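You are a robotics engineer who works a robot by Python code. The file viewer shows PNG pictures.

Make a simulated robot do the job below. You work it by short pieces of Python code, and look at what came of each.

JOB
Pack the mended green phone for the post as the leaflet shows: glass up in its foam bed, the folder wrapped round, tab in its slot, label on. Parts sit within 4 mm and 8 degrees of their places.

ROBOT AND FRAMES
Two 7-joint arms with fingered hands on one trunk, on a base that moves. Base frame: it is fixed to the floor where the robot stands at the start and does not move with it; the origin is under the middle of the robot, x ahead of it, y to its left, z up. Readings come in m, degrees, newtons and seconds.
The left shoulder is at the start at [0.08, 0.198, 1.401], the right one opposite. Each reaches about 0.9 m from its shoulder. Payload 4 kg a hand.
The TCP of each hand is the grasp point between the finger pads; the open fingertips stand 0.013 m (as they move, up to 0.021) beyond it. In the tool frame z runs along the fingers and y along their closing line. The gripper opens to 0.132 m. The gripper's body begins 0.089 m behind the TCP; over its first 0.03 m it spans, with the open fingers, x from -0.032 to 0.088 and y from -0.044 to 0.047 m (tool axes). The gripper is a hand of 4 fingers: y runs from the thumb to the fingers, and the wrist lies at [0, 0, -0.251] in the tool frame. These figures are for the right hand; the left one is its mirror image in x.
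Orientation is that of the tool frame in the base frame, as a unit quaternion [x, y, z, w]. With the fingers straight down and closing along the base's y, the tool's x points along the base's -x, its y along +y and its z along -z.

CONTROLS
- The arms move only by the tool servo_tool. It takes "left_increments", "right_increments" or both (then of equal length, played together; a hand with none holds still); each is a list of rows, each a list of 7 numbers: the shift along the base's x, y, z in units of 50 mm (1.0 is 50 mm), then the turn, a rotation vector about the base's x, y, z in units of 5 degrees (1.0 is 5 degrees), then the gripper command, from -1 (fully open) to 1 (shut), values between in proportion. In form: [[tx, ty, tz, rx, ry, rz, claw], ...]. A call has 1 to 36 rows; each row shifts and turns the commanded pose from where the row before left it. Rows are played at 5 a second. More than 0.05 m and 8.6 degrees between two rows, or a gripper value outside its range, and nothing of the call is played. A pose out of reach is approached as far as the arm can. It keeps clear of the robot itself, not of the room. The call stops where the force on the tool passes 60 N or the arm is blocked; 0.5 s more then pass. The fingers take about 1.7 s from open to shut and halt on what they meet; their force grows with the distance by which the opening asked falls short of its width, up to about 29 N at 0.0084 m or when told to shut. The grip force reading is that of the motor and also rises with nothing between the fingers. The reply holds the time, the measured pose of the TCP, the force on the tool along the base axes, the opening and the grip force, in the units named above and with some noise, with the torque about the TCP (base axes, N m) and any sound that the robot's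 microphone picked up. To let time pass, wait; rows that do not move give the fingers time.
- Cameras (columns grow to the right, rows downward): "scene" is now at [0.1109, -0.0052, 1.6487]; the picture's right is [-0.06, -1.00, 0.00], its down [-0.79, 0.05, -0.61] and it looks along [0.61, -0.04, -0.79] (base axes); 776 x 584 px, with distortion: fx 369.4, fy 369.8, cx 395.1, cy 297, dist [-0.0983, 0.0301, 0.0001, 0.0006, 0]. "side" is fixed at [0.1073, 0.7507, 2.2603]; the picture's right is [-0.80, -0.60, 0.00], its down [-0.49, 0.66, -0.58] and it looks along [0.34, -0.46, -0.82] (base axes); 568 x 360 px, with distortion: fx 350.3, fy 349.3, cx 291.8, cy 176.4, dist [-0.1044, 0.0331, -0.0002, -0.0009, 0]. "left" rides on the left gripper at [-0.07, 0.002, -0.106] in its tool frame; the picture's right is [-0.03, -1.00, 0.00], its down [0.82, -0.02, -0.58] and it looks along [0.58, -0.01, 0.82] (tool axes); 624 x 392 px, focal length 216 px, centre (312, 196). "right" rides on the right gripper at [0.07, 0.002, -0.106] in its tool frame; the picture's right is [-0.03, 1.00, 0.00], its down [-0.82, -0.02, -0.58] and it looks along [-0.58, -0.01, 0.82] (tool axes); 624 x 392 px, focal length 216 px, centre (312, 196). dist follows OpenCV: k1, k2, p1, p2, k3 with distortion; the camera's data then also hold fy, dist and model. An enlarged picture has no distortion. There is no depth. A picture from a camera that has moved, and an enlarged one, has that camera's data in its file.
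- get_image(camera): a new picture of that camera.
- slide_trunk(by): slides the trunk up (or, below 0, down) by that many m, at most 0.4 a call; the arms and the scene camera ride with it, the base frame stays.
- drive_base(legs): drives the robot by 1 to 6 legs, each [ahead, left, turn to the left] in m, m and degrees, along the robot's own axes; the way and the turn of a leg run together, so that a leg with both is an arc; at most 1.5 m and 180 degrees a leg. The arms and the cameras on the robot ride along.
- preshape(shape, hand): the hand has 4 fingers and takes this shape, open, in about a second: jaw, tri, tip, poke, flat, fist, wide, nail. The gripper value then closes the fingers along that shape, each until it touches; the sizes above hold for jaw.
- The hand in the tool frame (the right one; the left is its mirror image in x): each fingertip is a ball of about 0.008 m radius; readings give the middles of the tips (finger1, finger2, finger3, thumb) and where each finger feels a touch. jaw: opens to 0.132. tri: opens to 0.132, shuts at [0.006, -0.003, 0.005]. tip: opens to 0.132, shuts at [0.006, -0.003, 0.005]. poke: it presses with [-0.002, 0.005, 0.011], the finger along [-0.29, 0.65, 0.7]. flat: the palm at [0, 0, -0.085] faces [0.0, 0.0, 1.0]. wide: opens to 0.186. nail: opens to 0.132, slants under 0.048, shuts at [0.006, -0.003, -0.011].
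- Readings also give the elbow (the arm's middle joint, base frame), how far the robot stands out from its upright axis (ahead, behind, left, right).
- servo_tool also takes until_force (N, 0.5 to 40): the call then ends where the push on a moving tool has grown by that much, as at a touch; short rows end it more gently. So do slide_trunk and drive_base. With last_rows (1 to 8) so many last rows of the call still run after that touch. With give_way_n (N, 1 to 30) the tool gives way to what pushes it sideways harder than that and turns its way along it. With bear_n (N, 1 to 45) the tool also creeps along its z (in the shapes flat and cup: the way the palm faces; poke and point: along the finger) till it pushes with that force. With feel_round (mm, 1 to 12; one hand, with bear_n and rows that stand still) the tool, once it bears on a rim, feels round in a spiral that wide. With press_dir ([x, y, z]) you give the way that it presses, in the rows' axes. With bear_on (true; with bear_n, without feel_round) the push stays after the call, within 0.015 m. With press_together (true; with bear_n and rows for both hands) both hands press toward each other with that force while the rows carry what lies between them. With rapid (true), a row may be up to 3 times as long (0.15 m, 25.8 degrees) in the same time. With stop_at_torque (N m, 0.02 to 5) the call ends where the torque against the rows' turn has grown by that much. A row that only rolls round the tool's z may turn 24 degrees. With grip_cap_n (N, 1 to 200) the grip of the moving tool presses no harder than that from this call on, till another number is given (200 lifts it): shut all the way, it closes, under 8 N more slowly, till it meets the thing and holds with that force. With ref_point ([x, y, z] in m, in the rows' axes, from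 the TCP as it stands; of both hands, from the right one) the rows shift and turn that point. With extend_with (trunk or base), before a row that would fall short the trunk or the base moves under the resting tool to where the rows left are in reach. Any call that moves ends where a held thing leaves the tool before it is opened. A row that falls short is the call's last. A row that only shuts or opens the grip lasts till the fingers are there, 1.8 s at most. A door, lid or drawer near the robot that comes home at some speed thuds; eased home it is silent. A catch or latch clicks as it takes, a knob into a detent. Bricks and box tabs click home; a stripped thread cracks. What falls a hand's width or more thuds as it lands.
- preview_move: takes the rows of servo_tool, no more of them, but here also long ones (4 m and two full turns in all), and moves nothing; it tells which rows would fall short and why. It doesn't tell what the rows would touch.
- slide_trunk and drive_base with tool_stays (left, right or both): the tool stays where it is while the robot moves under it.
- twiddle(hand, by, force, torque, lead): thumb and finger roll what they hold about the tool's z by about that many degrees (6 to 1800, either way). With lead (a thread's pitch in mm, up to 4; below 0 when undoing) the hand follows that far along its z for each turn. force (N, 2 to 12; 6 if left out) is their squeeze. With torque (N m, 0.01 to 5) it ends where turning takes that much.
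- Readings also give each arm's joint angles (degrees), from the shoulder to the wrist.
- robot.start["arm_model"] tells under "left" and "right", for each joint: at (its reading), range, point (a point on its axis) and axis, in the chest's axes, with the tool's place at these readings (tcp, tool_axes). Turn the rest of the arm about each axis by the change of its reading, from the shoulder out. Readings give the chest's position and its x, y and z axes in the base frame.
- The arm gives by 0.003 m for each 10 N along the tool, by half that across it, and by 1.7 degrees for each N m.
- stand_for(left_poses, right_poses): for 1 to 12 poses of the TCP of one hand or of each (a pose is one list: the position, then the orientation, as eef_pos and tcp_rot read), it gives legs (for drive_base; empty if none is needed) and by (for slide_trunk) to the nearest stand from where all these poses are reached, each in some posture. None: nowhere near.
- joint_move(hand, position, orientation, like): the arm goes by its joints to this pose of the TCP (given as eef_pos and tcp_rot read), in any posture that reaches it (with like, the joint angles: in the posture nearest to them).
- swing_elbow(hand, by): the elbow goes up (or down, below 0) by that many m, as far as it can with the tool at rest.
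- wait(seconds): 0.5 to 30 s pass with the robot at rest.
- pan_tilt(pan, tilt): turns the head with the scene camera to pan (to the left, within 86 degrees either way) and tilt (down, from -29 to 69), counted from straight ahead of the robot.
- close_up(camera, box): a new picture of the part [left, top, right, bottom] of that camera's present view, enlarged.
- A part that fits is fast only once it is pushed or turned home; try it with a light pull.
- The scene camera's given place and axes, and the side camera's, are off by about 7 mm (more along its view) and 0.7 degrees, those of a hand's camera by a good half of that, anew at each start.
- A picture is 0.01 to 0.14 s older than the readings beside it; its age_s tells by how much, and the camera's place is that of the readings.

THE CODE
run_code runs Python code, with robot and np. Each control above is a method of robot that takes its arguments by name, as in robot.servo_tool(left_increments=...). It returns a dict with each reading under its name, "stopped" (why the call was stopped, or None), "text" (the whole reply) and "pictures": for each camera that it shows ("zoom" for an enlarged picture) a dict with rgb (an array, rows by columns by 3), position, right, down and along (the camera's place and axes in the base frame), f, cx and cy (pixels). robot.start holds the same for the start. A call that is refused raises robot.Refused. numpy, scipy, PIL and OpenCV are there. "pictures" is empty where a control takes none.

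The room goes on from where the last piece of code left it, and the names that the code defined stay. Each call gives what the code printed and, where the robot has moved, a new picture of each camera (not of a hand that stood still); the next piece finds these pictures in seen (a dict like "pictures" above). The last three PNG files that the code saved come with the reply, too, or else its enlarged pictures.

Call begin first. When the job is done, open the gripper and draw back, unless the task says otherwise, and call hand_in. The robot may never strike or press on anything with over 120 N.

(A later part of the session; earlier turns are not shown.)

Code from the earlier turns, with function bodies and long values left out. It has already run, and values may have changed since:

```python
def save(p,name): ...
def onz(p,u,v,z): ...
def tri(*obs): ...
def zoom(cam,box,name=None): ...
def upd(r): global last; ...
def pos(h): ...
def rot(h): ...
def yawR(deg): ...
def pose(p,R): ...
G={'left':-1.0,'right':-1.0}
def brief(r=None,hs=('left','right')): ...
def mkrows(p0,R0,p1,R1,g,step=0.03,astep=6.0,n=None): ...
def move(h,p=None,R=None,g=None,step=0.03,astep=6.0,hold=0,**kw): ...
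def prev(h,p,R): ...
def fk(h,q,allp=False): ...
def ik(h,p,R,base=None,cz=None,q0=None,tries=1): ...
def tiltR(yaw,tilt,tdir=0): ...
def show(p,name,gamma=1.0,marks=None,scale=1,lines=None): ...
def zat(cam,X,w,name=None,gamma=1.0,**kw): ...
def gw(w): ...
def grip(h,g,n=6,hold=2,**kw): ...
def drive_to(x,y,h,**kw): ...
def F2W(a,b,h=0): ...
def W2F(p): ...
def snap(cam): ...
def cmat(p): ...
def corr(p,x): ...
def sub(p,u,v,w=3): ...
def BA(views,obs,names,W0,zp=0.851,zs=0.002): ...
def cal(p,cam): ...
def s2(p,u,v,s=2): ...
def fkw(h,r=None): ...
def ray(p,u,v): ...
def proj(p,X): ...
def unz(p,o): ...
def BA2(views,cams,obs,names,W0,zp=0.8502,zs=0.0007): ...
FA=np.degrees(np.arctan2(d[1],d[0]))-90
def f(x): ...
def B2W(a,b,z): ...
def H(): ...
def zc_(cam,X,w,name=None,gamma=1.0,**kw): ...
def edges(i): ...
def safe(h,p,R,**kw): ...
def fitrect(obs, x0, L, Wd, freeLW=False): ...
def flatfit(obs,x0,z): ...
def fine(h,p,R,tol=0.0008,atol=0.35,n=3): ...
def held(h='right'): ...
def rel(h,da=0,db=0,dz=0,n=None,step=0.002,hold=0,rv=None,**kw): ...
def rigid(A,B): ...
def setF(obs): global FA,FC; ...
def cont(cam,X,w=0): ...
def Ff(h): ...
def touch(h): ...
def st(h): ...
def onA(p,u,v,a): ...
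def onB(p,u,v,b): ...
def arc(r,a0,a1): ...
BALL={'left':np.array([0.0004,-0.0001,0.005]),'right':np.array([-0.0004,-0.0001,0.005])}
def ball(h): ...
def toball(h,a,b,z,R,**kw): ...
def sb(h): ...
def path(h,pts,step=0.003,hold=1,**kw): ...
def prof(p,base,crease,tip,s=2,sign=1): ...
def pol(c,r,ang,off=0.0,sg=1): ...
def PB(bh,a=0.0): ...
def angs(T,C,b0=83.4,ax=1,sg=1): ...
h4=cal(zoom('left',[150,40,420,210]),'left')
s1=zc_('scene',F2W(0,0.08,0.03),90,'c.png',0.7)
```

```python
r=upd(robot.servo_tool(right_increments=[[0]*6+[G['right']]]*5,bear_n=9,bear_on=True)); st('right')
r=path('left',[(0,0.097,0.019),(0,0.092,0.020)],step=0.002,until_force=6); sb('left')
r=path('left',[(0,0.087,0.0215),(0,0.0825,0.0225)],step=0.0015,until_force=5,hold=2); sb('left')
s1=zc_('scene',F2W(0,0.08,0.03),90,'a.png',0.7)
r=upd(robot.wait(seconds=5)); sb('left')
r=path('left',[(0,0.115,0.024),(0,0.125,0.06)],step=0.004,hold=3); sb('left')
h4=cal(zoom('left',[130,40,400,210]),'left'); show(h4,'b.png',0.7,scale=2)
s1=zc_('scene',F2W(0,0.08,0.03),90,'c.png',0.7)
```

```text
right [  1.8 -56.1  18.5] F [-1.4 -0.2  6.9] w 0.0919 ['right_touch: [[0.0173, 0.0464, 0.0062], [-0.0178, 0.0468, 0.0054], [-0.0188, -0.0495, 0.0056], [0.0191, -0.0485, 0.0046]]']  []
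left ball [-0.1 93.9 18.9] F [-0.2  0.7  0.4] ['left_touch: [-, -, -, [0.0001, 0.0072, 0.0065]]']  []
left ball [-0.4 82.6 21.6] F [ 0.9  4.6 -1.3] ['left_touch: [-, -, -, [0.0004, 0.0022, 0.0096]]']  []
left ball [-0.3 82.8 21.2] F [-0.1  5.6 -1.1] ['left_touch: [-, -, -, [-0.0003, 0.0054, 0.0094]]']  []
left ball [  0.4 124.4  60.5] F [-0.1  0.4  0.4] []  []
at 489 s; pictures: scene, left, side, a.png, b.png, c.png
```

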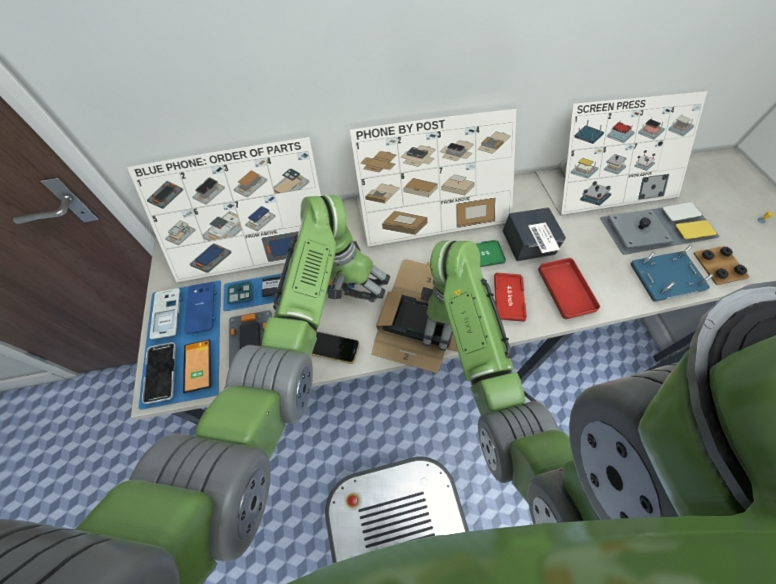

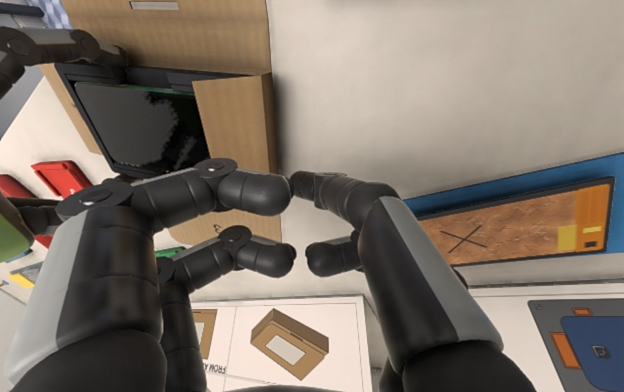

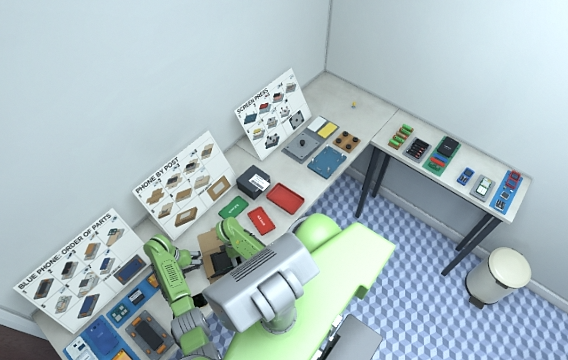

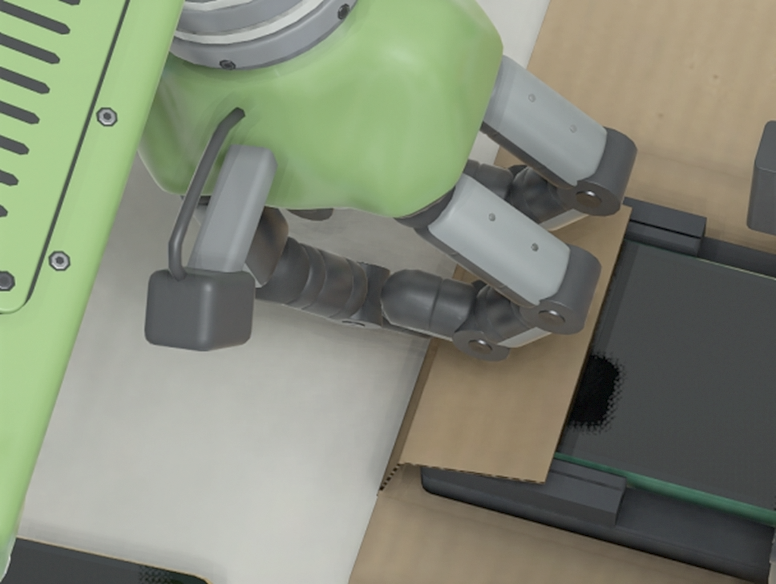

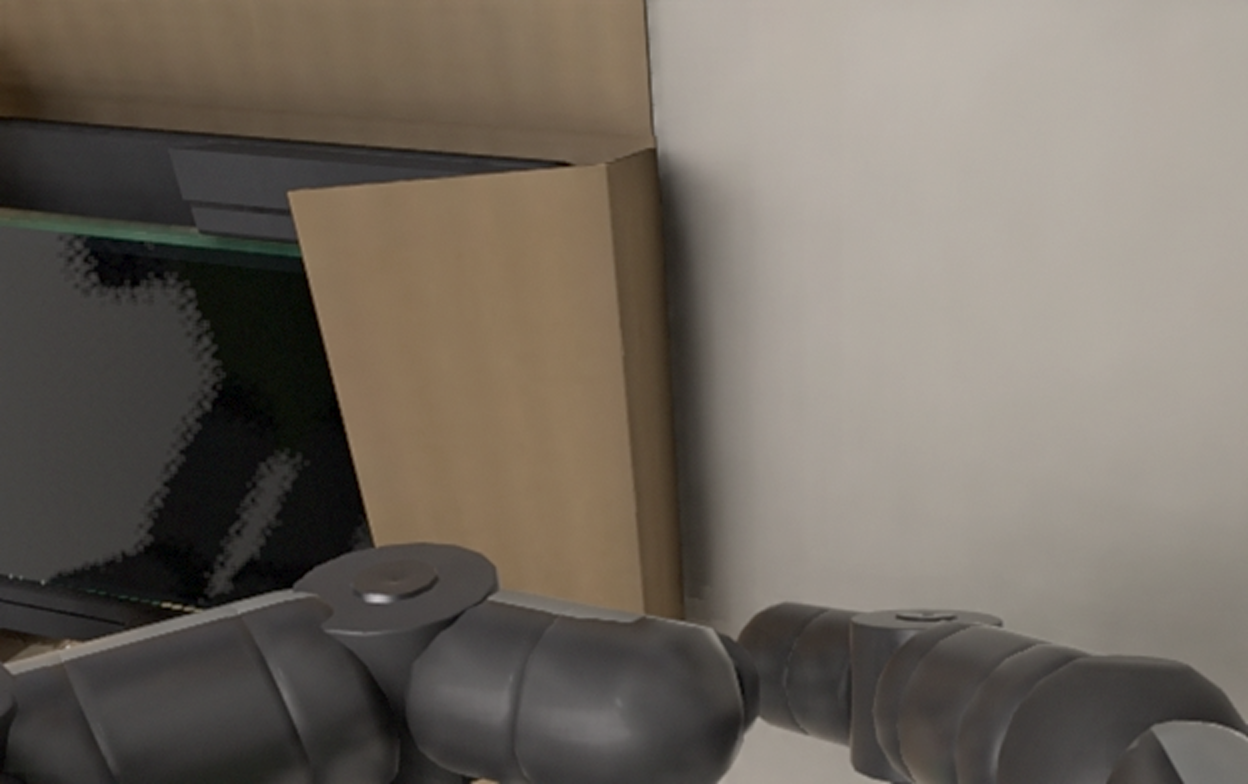

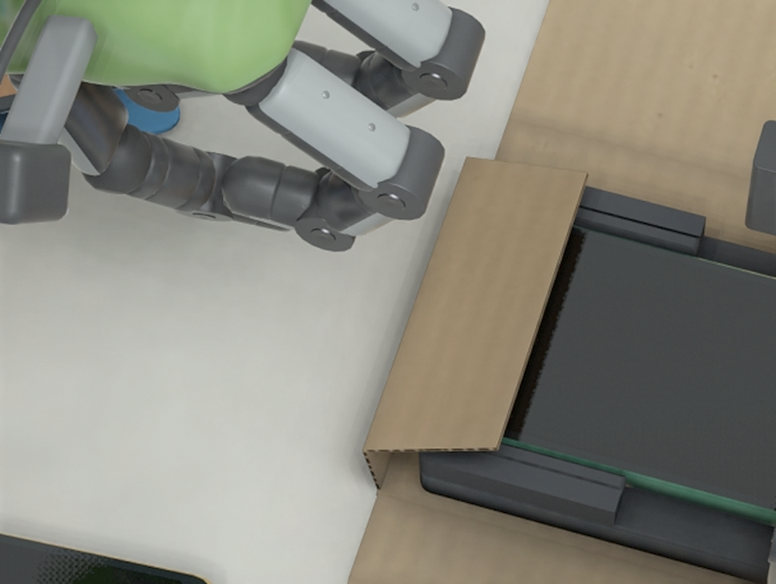

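```python
angs(W2F(tri(s2(h4,288,191),(s1,498,450))[0])*1000,W2F(tri(s2(h4,606,165),(s1,364,451))[0])*1000)
print(W2F(tri(s2(h4,655,147),(s1,378,489))[0])*1000)
st('right')
r=rel('right',0,0,0.0065,step=0.0015,hold=2); st('right')
p=W2F(pos('right'))
r=rel('right',-0.0007-p[0],-0.0480-p[1],0,n=5,hold=2); st('right')
r=rel('right',0,0,-0.010,step=0.001,until_force=3); r=upd(robot.wait(seconds=0.5)); st('right')
g1=cal(zoom('right',[182,60,442,223]),'right'); show(g1,'b.png',0.55,scale=2)
h4=cal(zoom('left',[130,40,400,210]),'left'); show(h4,'a.png',0.7,scale=2)
s1=zc_('scene',F2W(0,0.05,0.02),110,'c.png',0.7)
```

```text
tip [-43.3  48.4  37.6] crease [-47.   85.6  21.8] wall 84 flap 157 bend 73
[-47.0527  82.5993  -1.3083]
right [  1.3 -55.5  18.5] F [-0.5 -0.5  6.5] w 0.0917 ['right_touch: [[0.0172, 0.0478, 0.006], [-0.0181, 0.0464, 0.0064], [-0.0185, -0.0491, 0.0057], [0.0191, -0.048, 0.0053]]']  []
right [  0.1 -56.   22.1] F [-0.8 -0.2 -1.4] w 0.0919 ['right_touch: [[0.0178, 0.0472, 0.0057], [-0.0177, 0.0471, 0.006], [-0.0191, -0.0492, 0.0059], [0.0187, -0.0488, 0.0055]]']  []
right [ -2.4 -49.3  22.7] F [-0.4  0.5 -2.2] w 0.0919 ['right_touch: [[0.0179, 0.0477, 0.0059], [-0.0178, 0.0479, 0.0061], [-0.0181, -0.0489, 0.0061], [0.0189, -0.0484, 0.0055]]']  []
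right [ -1.8 -48.6  19.9] F [-0.2  1.4  0.4] w 0.0919 ['right_touch: [[0.0191, 0.048, 0.0063], [-0.0185, 0.0464, 0.0063], [-0.0184, -0.0494, 0.0057], [0.0188, -0.0469, 0.0057]]']  []
at 494 s; pictures: scene, right, side, b.png, a.png, c.png
```

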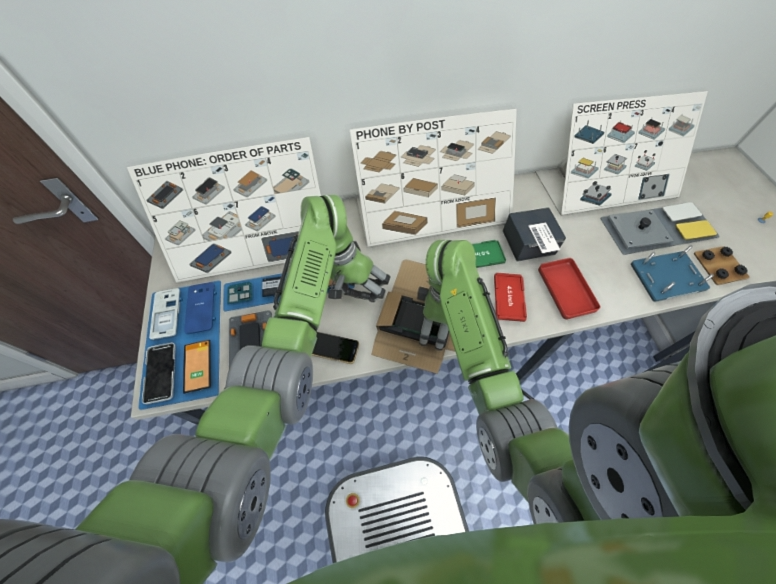

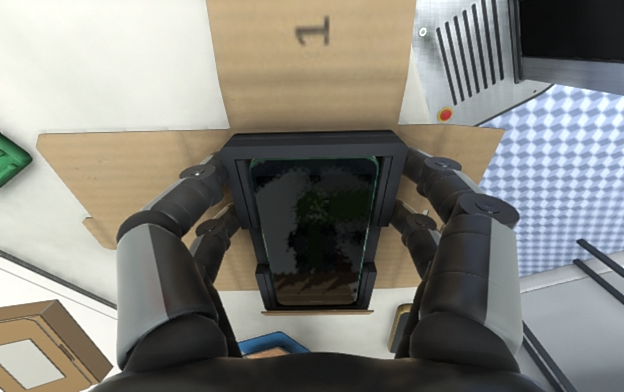

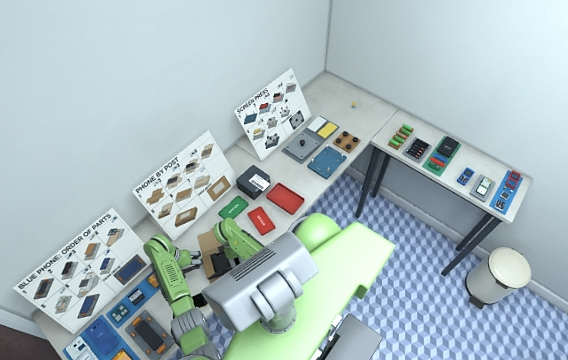

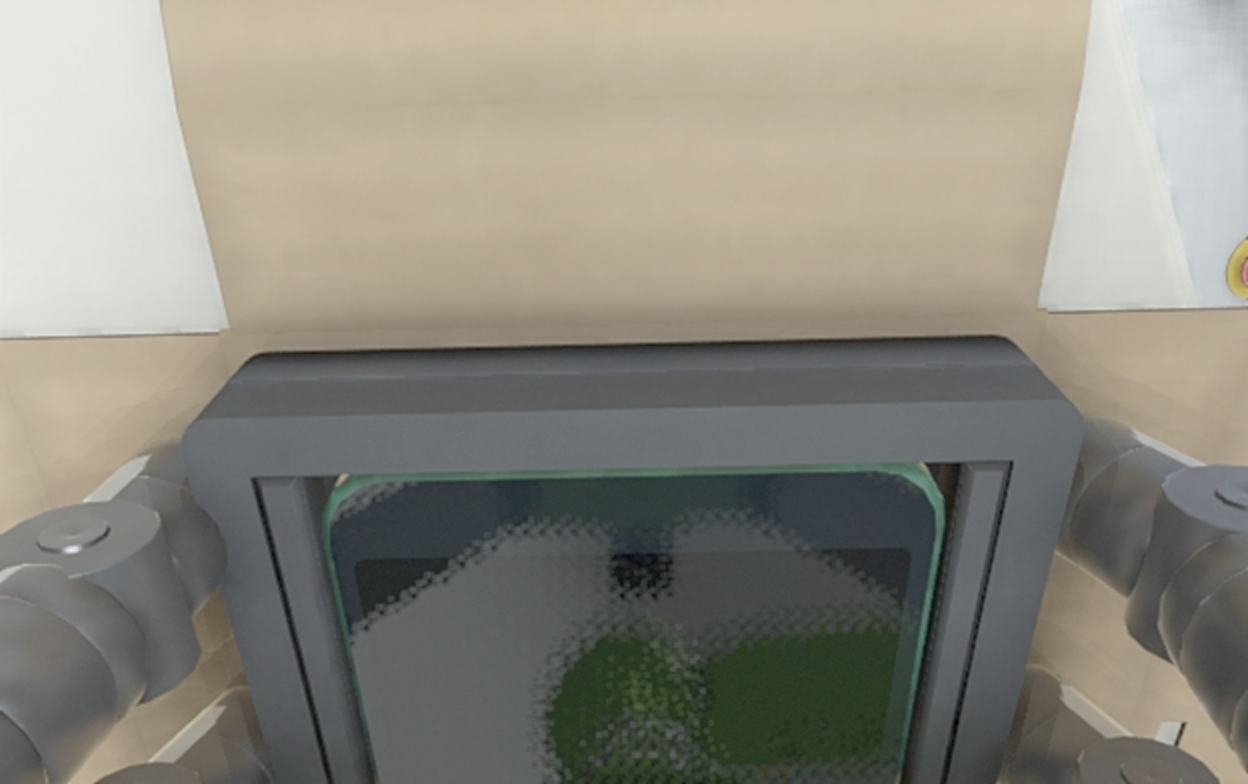

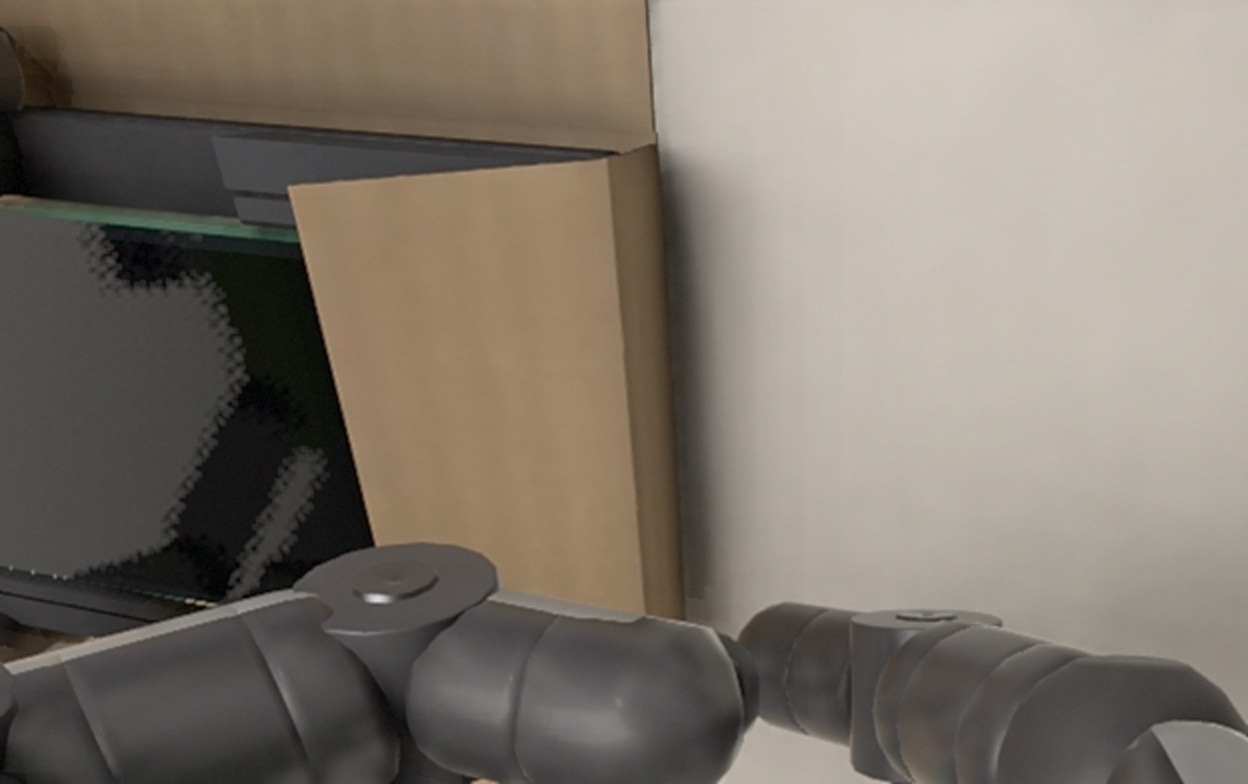

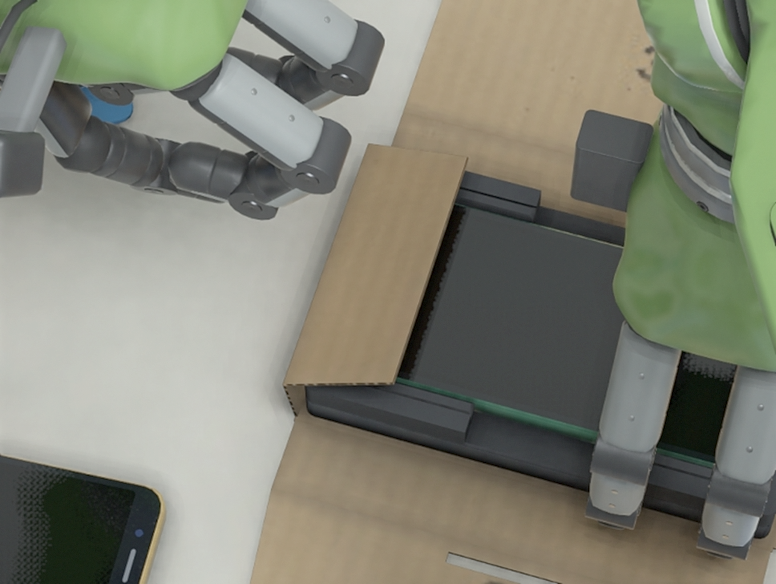

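```python
r=grip('right',gw(0.118),n=8,hold=1,grip_cap_n=200)
r=rel('right',0,0,0.06,step=0.012)
r=safe('right',F2W(-0.01,-0.19,0.10),yawR(FA+45))
r=safe('right',F2W(-0.01,-0.19,0.07),yawR(FA))
G['right']=1.0
r=upd(robot.preshape(shape='poke',hand='right')); r=grip('right',1,n=1,hold=3); print(r['right_fingertips']); BALL['right']=np.array(r['right_fingertips'][3])
r=safe('left',F2W(0,0.12,0.09),yawR(FA+135))
r=upd(robot.preshape(shape='jaw',hand='left')); G['left']=-1; r=grip('left',-1,n=1,hold=2)
r=safe('left',F2W(0,0.047,0.085),yawR(FA+90)); r=upd(robot.wait(seconds=0.5)); brief(r)
k1=zc_('left',F2W(0,-0.03,0.01),330,'a.png',0.6,scale=2)
k2=zc_('right',F2W(0,-0.11,0.01),330,'b.png',0.6,scale=2)
```

```text
[[0.0185, 0.011, -0.0333], [-0.0186, 0.0109, -0.0333], [-0.0187, -0.0106, -0.0328], [-0.0001, -0.0003, 0.005]]
t 512.4 stopped None base [0.187, 0.6423, -0.0] chest z 1.4183
  left [0.684  0.5232 0.935 ] z [ 0.  0. -1.] y [-0.86  0.51  0.  ] F [0.8, 0.3, 0.1] w 0.1318 gf 0.1 q [-37.0, 21.7, 26.9, 49.8, 138.2, 121.5, -35.4]
  right [0.556  0.3246 0.9203] z [ 0.002  0.006 -1.   ] y [0.51  0.86  0.006] F [0.3, -0.7, 0.8] w 0.0 gf 0.0 q [22.5, -21.0, 33.3, 97.0, 125.9, 140.6, 43.8]
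at 512 s; pictures: scene, right, left, side, a.png, b.png
```

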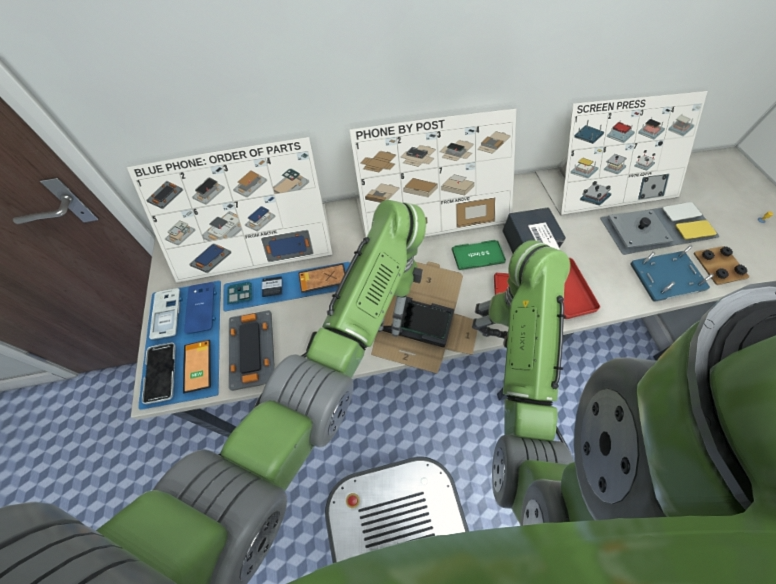

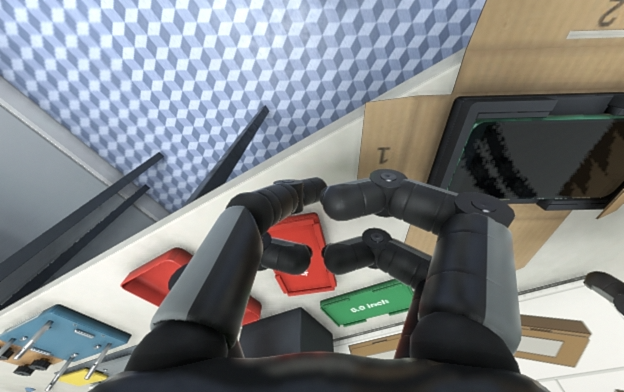

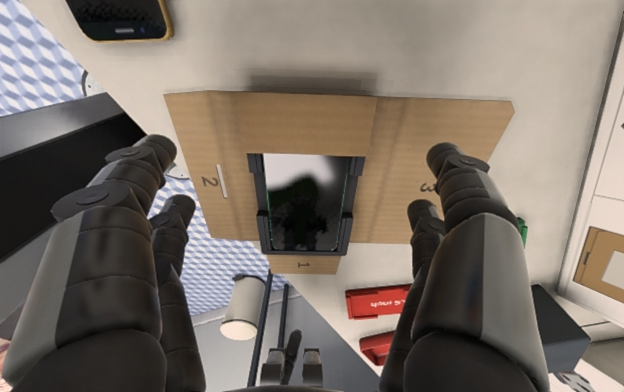

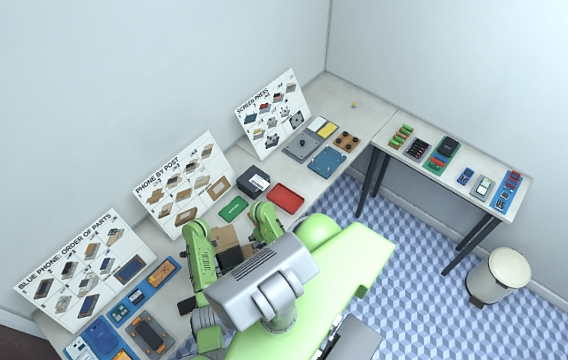

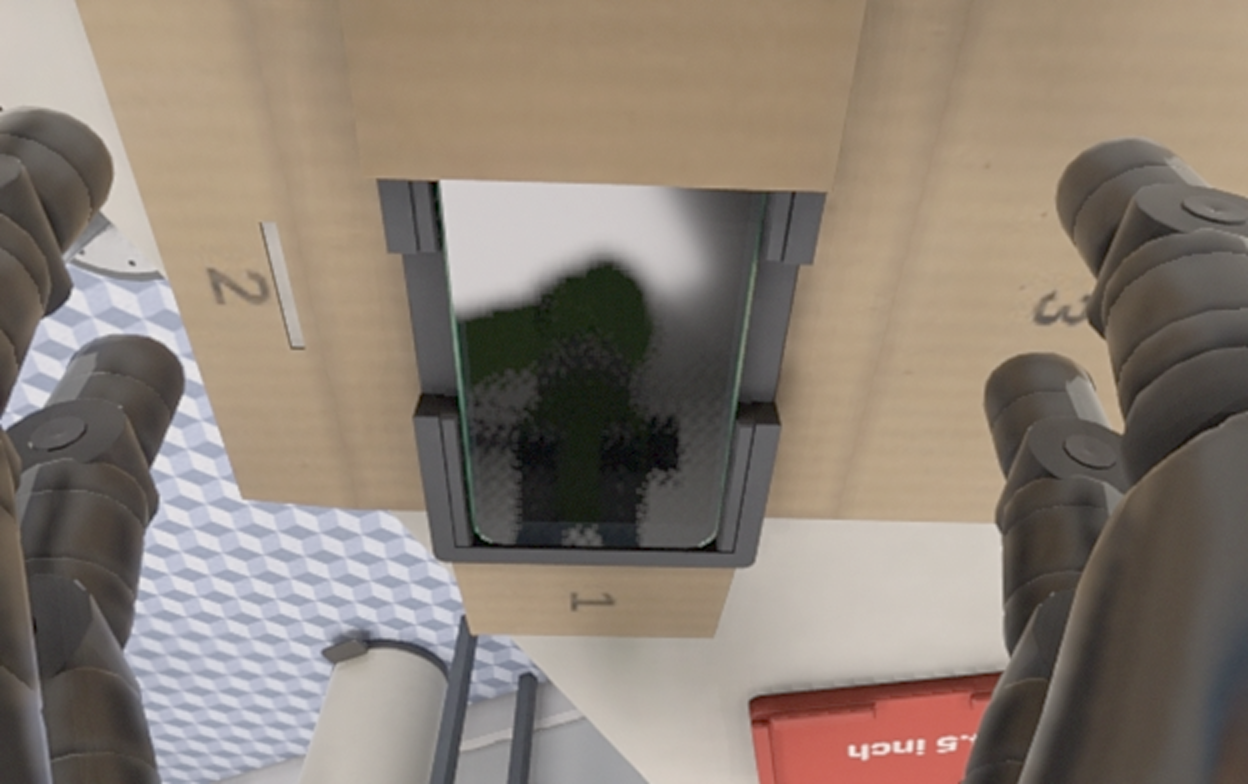

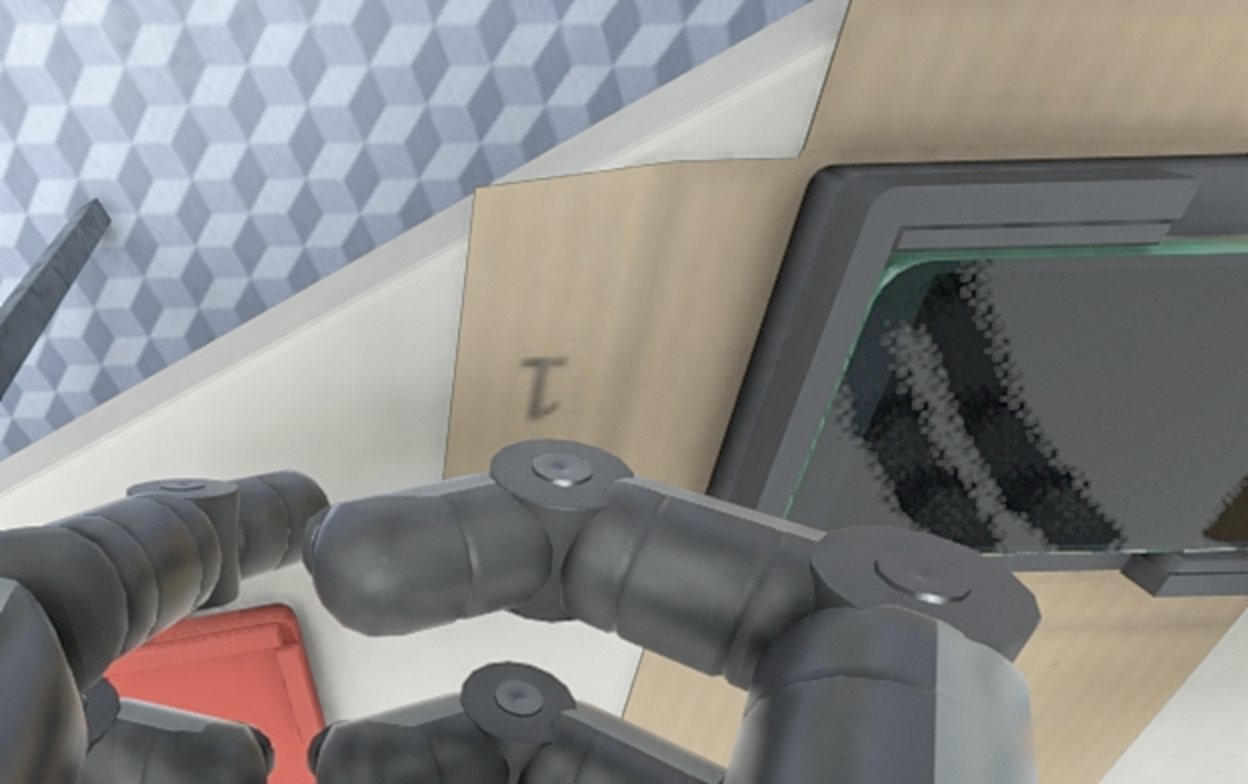

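```python
setF([('R1near',s2(k2,475,188)),('FR',s2(k2,801,156)),('F2R',s2(k1,243,499)),('R1far',s2(k1,714,637)),('R1near',s2(k1,469,634)),('slotTR',s2(k1,305,348)),('slotTL',s2(k1,276,222)),('lidL2',(cal(seen['left'],'left'),513,101)),('F2L',(cal(seen['left'],'left'),164,94))])
pts=[W2F(onz(*s2(k1,*uv),0.873)) for uv in [(813,264),(780,424),(413,416),(387,253)]]; print(np.array(pts)*1000)
RB=yawR(FA+90)
r=grip('left',gw(0.122),n=1,hold=1)
r=safe('left',F2W(-0.0005,0.047,0.020),RB,step=0.008,until_force=3); r=fine('left',F2W(-0.0005,0.047,0.020),RB); st('left')
r=grip('left',gw(0.083),n=10,hold=2,grip_cap_n=14); st('left')
r=upd(robot.servo_tool(left_increments=[[0]*6+[G['left']]]*7,bear_n=10,bear_on=True)); st('left')
RPR=tiltR(FA,15,FA+90)
r=toball('right',0.004,-0.158,0.03,RPR,step=0.015)
r=path('right',[(0.004,-0.158,0.015)],step=0.005); r=path('right',[(0.004,-0.158,0.004)],step=0.001,until_force=2.5); sb('right')
k2=cal(zoom('right',[204,80,444,231]),'right'); show(k2,'b.png',0.7,scale=2)
k1=zc_('left',F2W(0,-0.14,0.01),130,'a.png',0.7)
```

```text
folder [0.6576 0.4802 0.851 ] -31.25 res 1.8
[[ 47.9732  24.3476  23.    ]
 [ 47.5901 -23.7299  23.    ]
 [-47.8117 -24.1032  23.    ]
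 [-48.2944  23.8926  23.    ]]
left [-0.8 46.4 20.3] F [-0.4  0.1 -0.2] w 0.1206 []  []
left [-0.5 46.5 19.9] F [ 0.1 -0.   0.2] w 0.0908 ['left_touch: [[-0.0174, 0.0487, 0.0061], [0.0181, 0.0479, 0.0059], [0.0182, -0.0472, 0.0051], [-0.0182, -0.0476, 0.005]]']  []
left [-0.  46.6 18.1] F [-4.3  0.9 11.1] w 0.0903 ['left_touch: [[-0.0178, 0.0472, 0.0046], [0.0189, 0.0481, 0.0063], [0.0178, -0.0479, 0.0046], [-0.0183, -0.0483, 0.0061]]']  []
right ball [   5.4 -157.8   10.7] F [0.1 0.5 1.1] ['right_touch: [-, -, -, [0.0004, 0.0013, 0.0155]]'] stopped in row 10 (right hand): the force on the tool change []
at 529 s; pictures: scene, right, left, side, b.png, a.png
```

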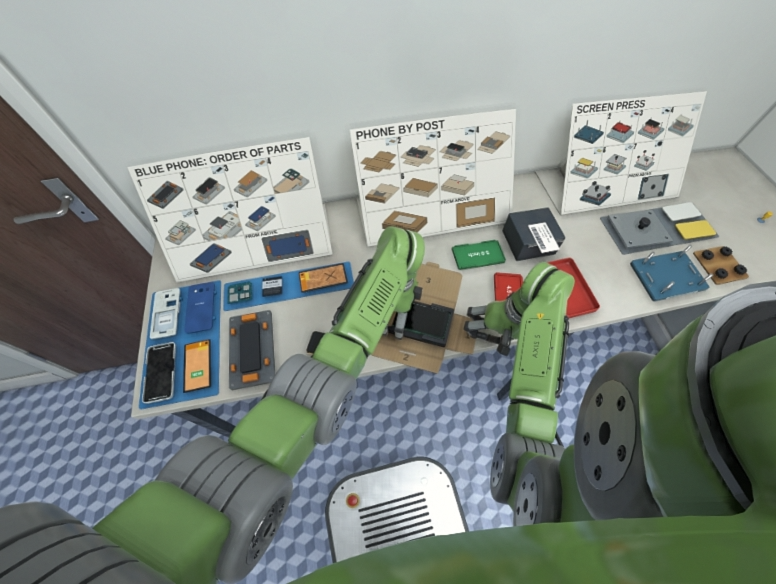

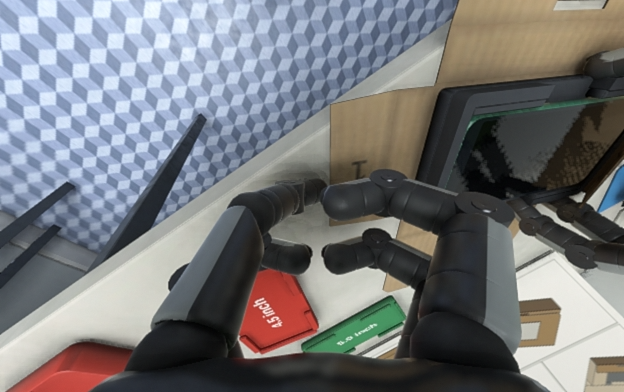

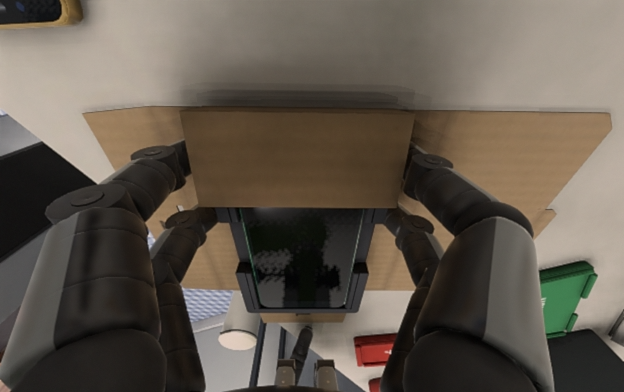

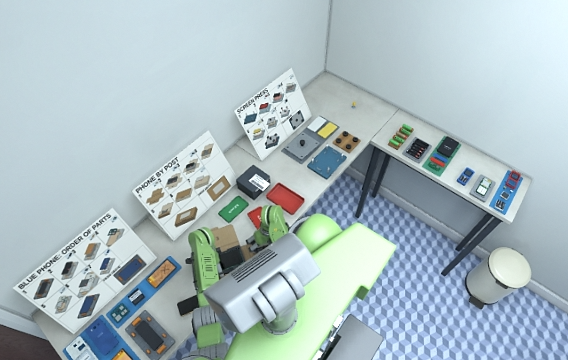

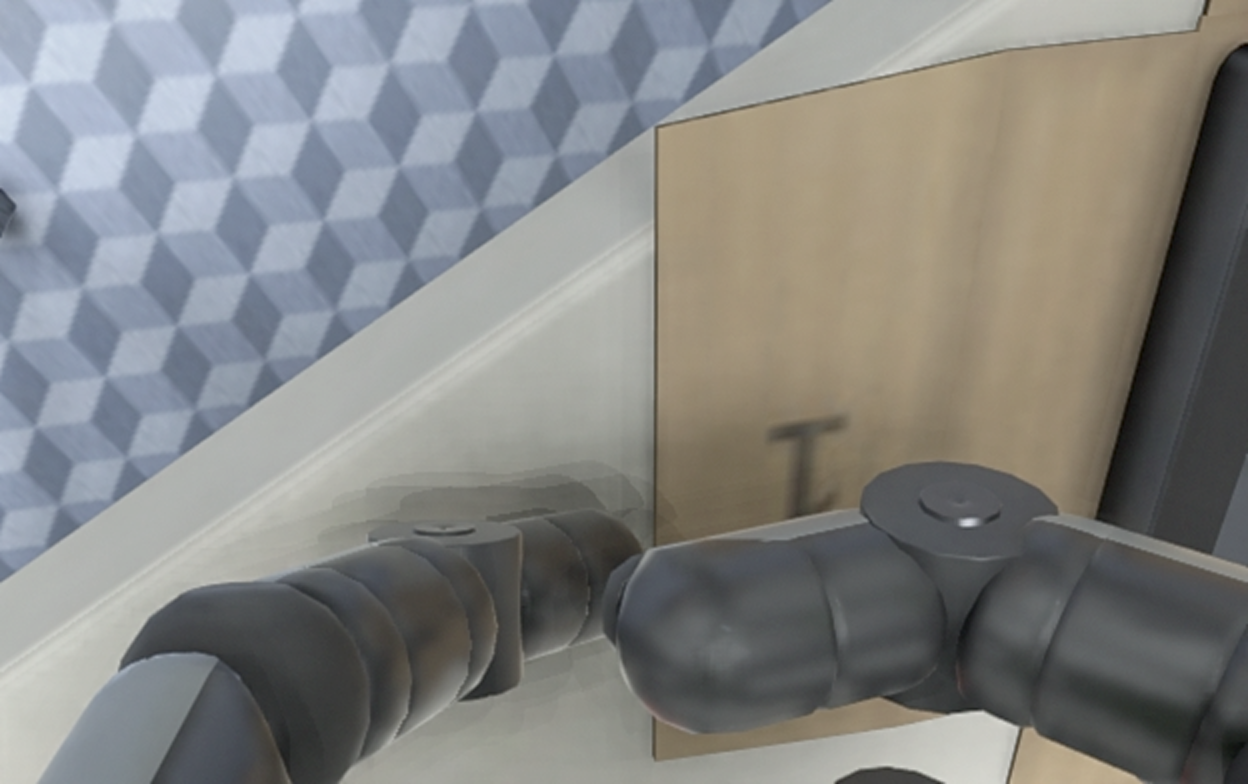

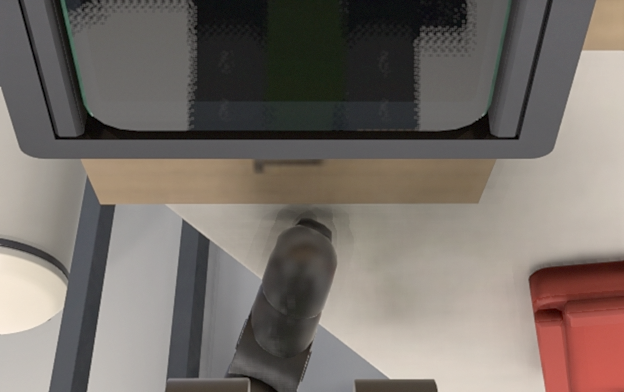

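```python
r=rel('right',0,0,-0.0004,hold=1); sb('right')
for i in range(9):
    r=rel('right',0,0.0015,0,n=2,hold=3); sb('right')
    if Ff('right')[1]<-3.3: break
k1=zc_('left',F2W(0,-0.14,0.01),130,'a.png',0.7)
```

```text
right ball [   5.2 -158.2   10.8] F [0.2 0.7 2. ] ['right_touch: [-, -, -, [0.0012, 0.0007, 0.0145]]']  []
right ball [   3.6 -157.3   11.8] F [ 0.3 -0.7  3.7] ['right_touch: [-, -, -, [0.0012, 0.0005, 0.0167]]']  []
right ball [   4.7 -156.9   11.2] F [-0.2  0.5  2.9] ['right_touch: [-, -, -, [0.0012, 0.0004, 0.0158]]']  []
right ball [   4.6 -155.1   10.2] F [ 0.9 -1.2  3.2] ['right_touch: [-, -, -, [0.0016, 0.0015, 0.0145]]']  []
right ball [   4.2 -153.5    9.2] F [-0.9 -1.4  5.6] ['right_touch: [-, -, -, [0.0013, 0.0013, 0.0163]]']  []
right ball [   4.6 -151.5    9.3] F [-0.4  0.   3. ] ['right_touch: [-, -, -, [0.0011, 0.0, 0.015]]']  []
right ball [   4.3 -150.3   10.9] F [-0.8 -1.2  3.7] ['right_touch: [-, -, -, [0.0005, 0.0006, 0.0158]]']  []
right ball [   5.4 -150.2   11. ] F [ 0.5 -1.1  2.9] ['right_touch: [-, -, -, [0.0007, -0.0002, 0.0163]]']  []
right ball [   5.2 -148.7   10.3] F [-0.7 -3.6  6.7] ['right_touch: [-, -, -, [0.0011, 0.0, 0.0149]]']  []
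at 538 s; pictures: scene, right, side, a.png
```

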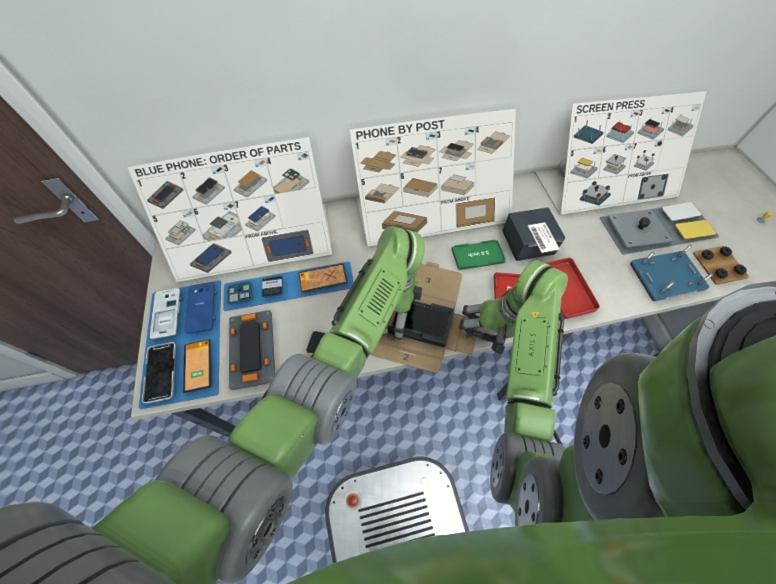

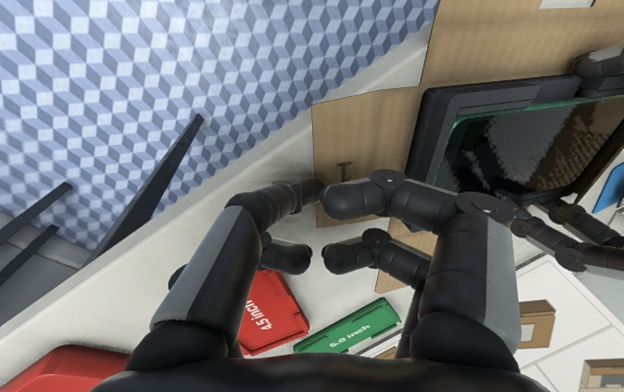

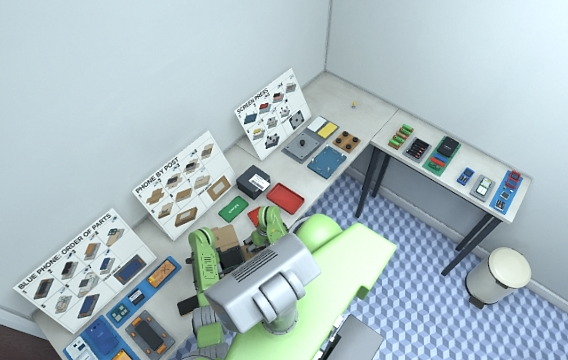

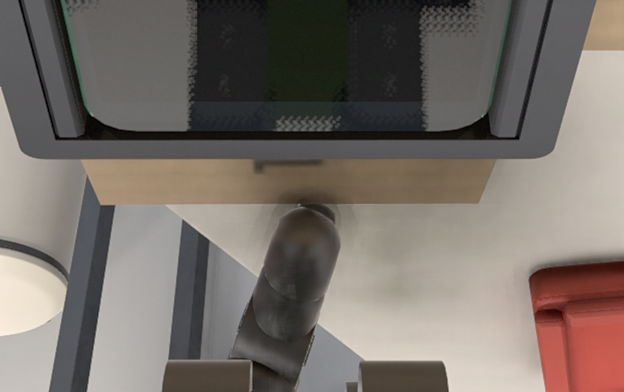

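```python
r=rel('right',0,0.0012,0,n=2,hold=2); sb('right')
r=rel('right',0,0.0003,0.003,n=3,hold=2); sb('right')
a=0
for a1 in (5,11,17,23):
    db,dz=arc(0.0633,a,a1); a=a1
    r=rel('right',0,-db+0.0002,dz,n=4,hold=2); sb('right')
    if not touch('right'): break
k1=zc_('left',F2W(0,-0.14,0.02),130,'a.png',0.7)
k2=cal(zoom('right',[214,40,484,210]),'right'); show(k2,'b.png',0.7,scale=2)
```

```text
right ball [   4.7 -147.4   10.4] F [-0.  -4.4  4.9] ['right_touch: [-, -, -, [0.0016, -0.0011, 0.0165]]']  []
right ball [   4.3 -147.5   11.9] F [ 0.1 -2.5  0.7] ['right_touch: [-, -, -, [0.0008, -0.0018, 0.016]]']  []
right ball [   4.5 -147.8   17.5] F [ 0.1 -6.5  0. ] ['right_touch: [-, -, -, [0.0014, 0.0001, 0.0143]]']  []
right ball [   5.3 -145.5   23.8] F [ 1.1 -6.6  1.5] ['right_touch: [-, -, -, [0.0008, 0.0, 0.0154]]']  []
right ball [   5.6 -142.8   31.2] F [ 0.5 -2.9  1.8] ['right_touch: [-, -, -, [0.001, 0.0013, 0.0151]]']  []
right ball [   2.6 -140.7   35.7] F [-0.8 -2.3  1.7] ['right_touch: [-, -, -, [0.002, 0.0009, 0.0165]]']  []
at 547 s; pictures: scene, right, side, a.png, b.png
```

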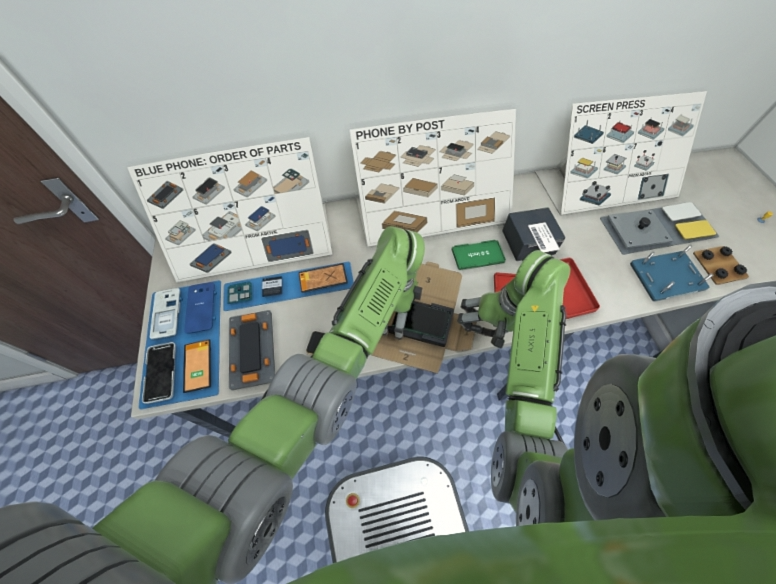

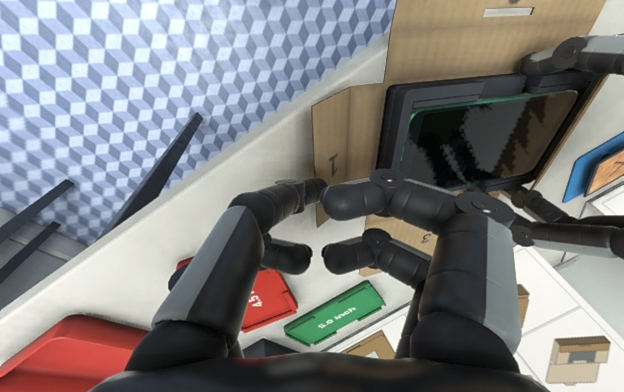

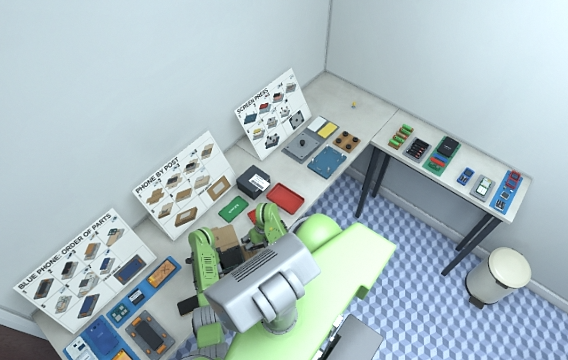

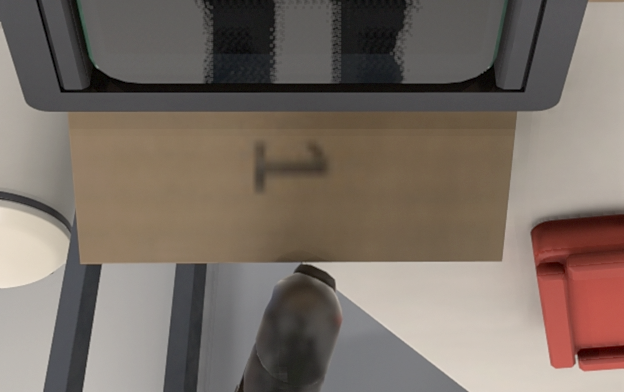

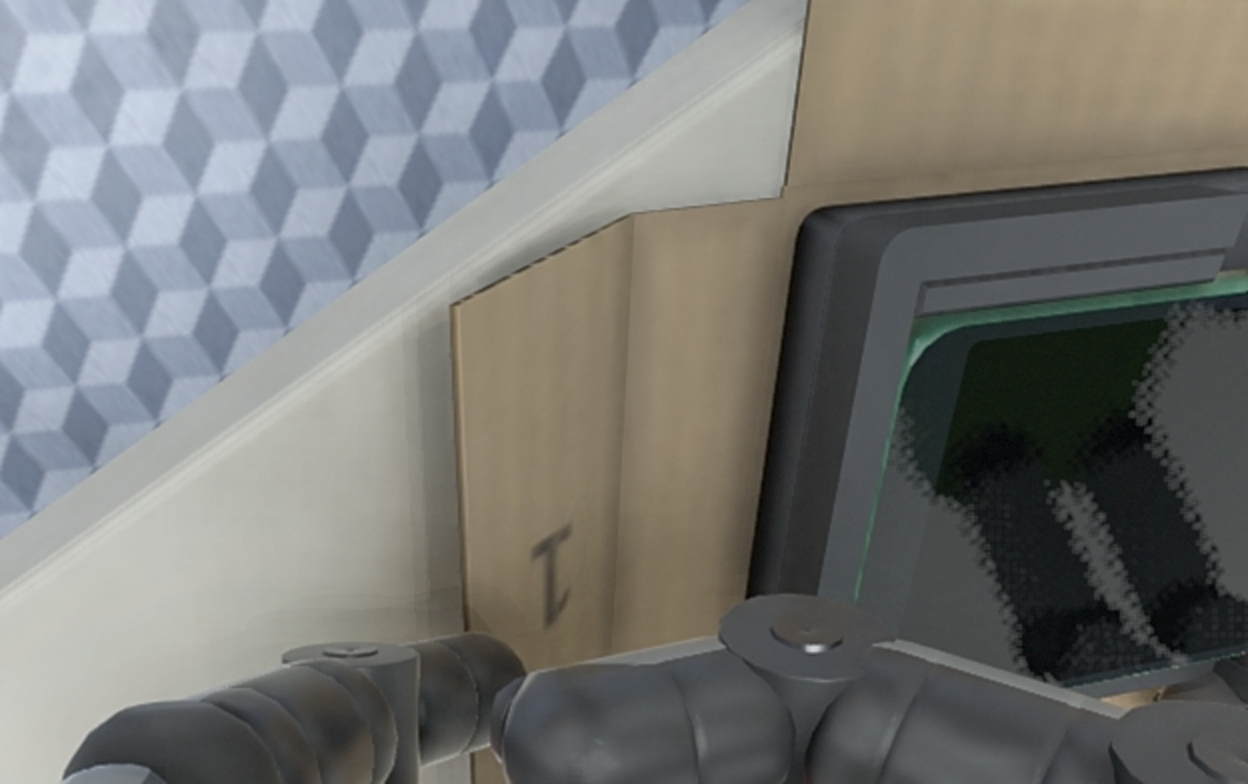

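```python
a=40
for a1 in (48,56,64):
    db,dz=arc(0.0382,a,a1); a=a1
    r=rel('right',0,-db,dz+0.0005,n=3,hold=2); sb('right')
    if not touch('right'): break
r=path('right',[(0.002,-0.155,0.047)],step=0.005,hold=2)
k1=zc_('left',F2W(0,-0.14,0.02),130,'a.png',0.7)
k2=cal(zoom('right',[214,40,484,210]),'right'); show(k2,'b.png',0.7,scale=2)
```

```text
right ball [   4.1 -136.1   41.4] F [-0.2 -0.1 -0.4] []  []
at 549 s; pictures: scene, right, side, a.png, b.png
```

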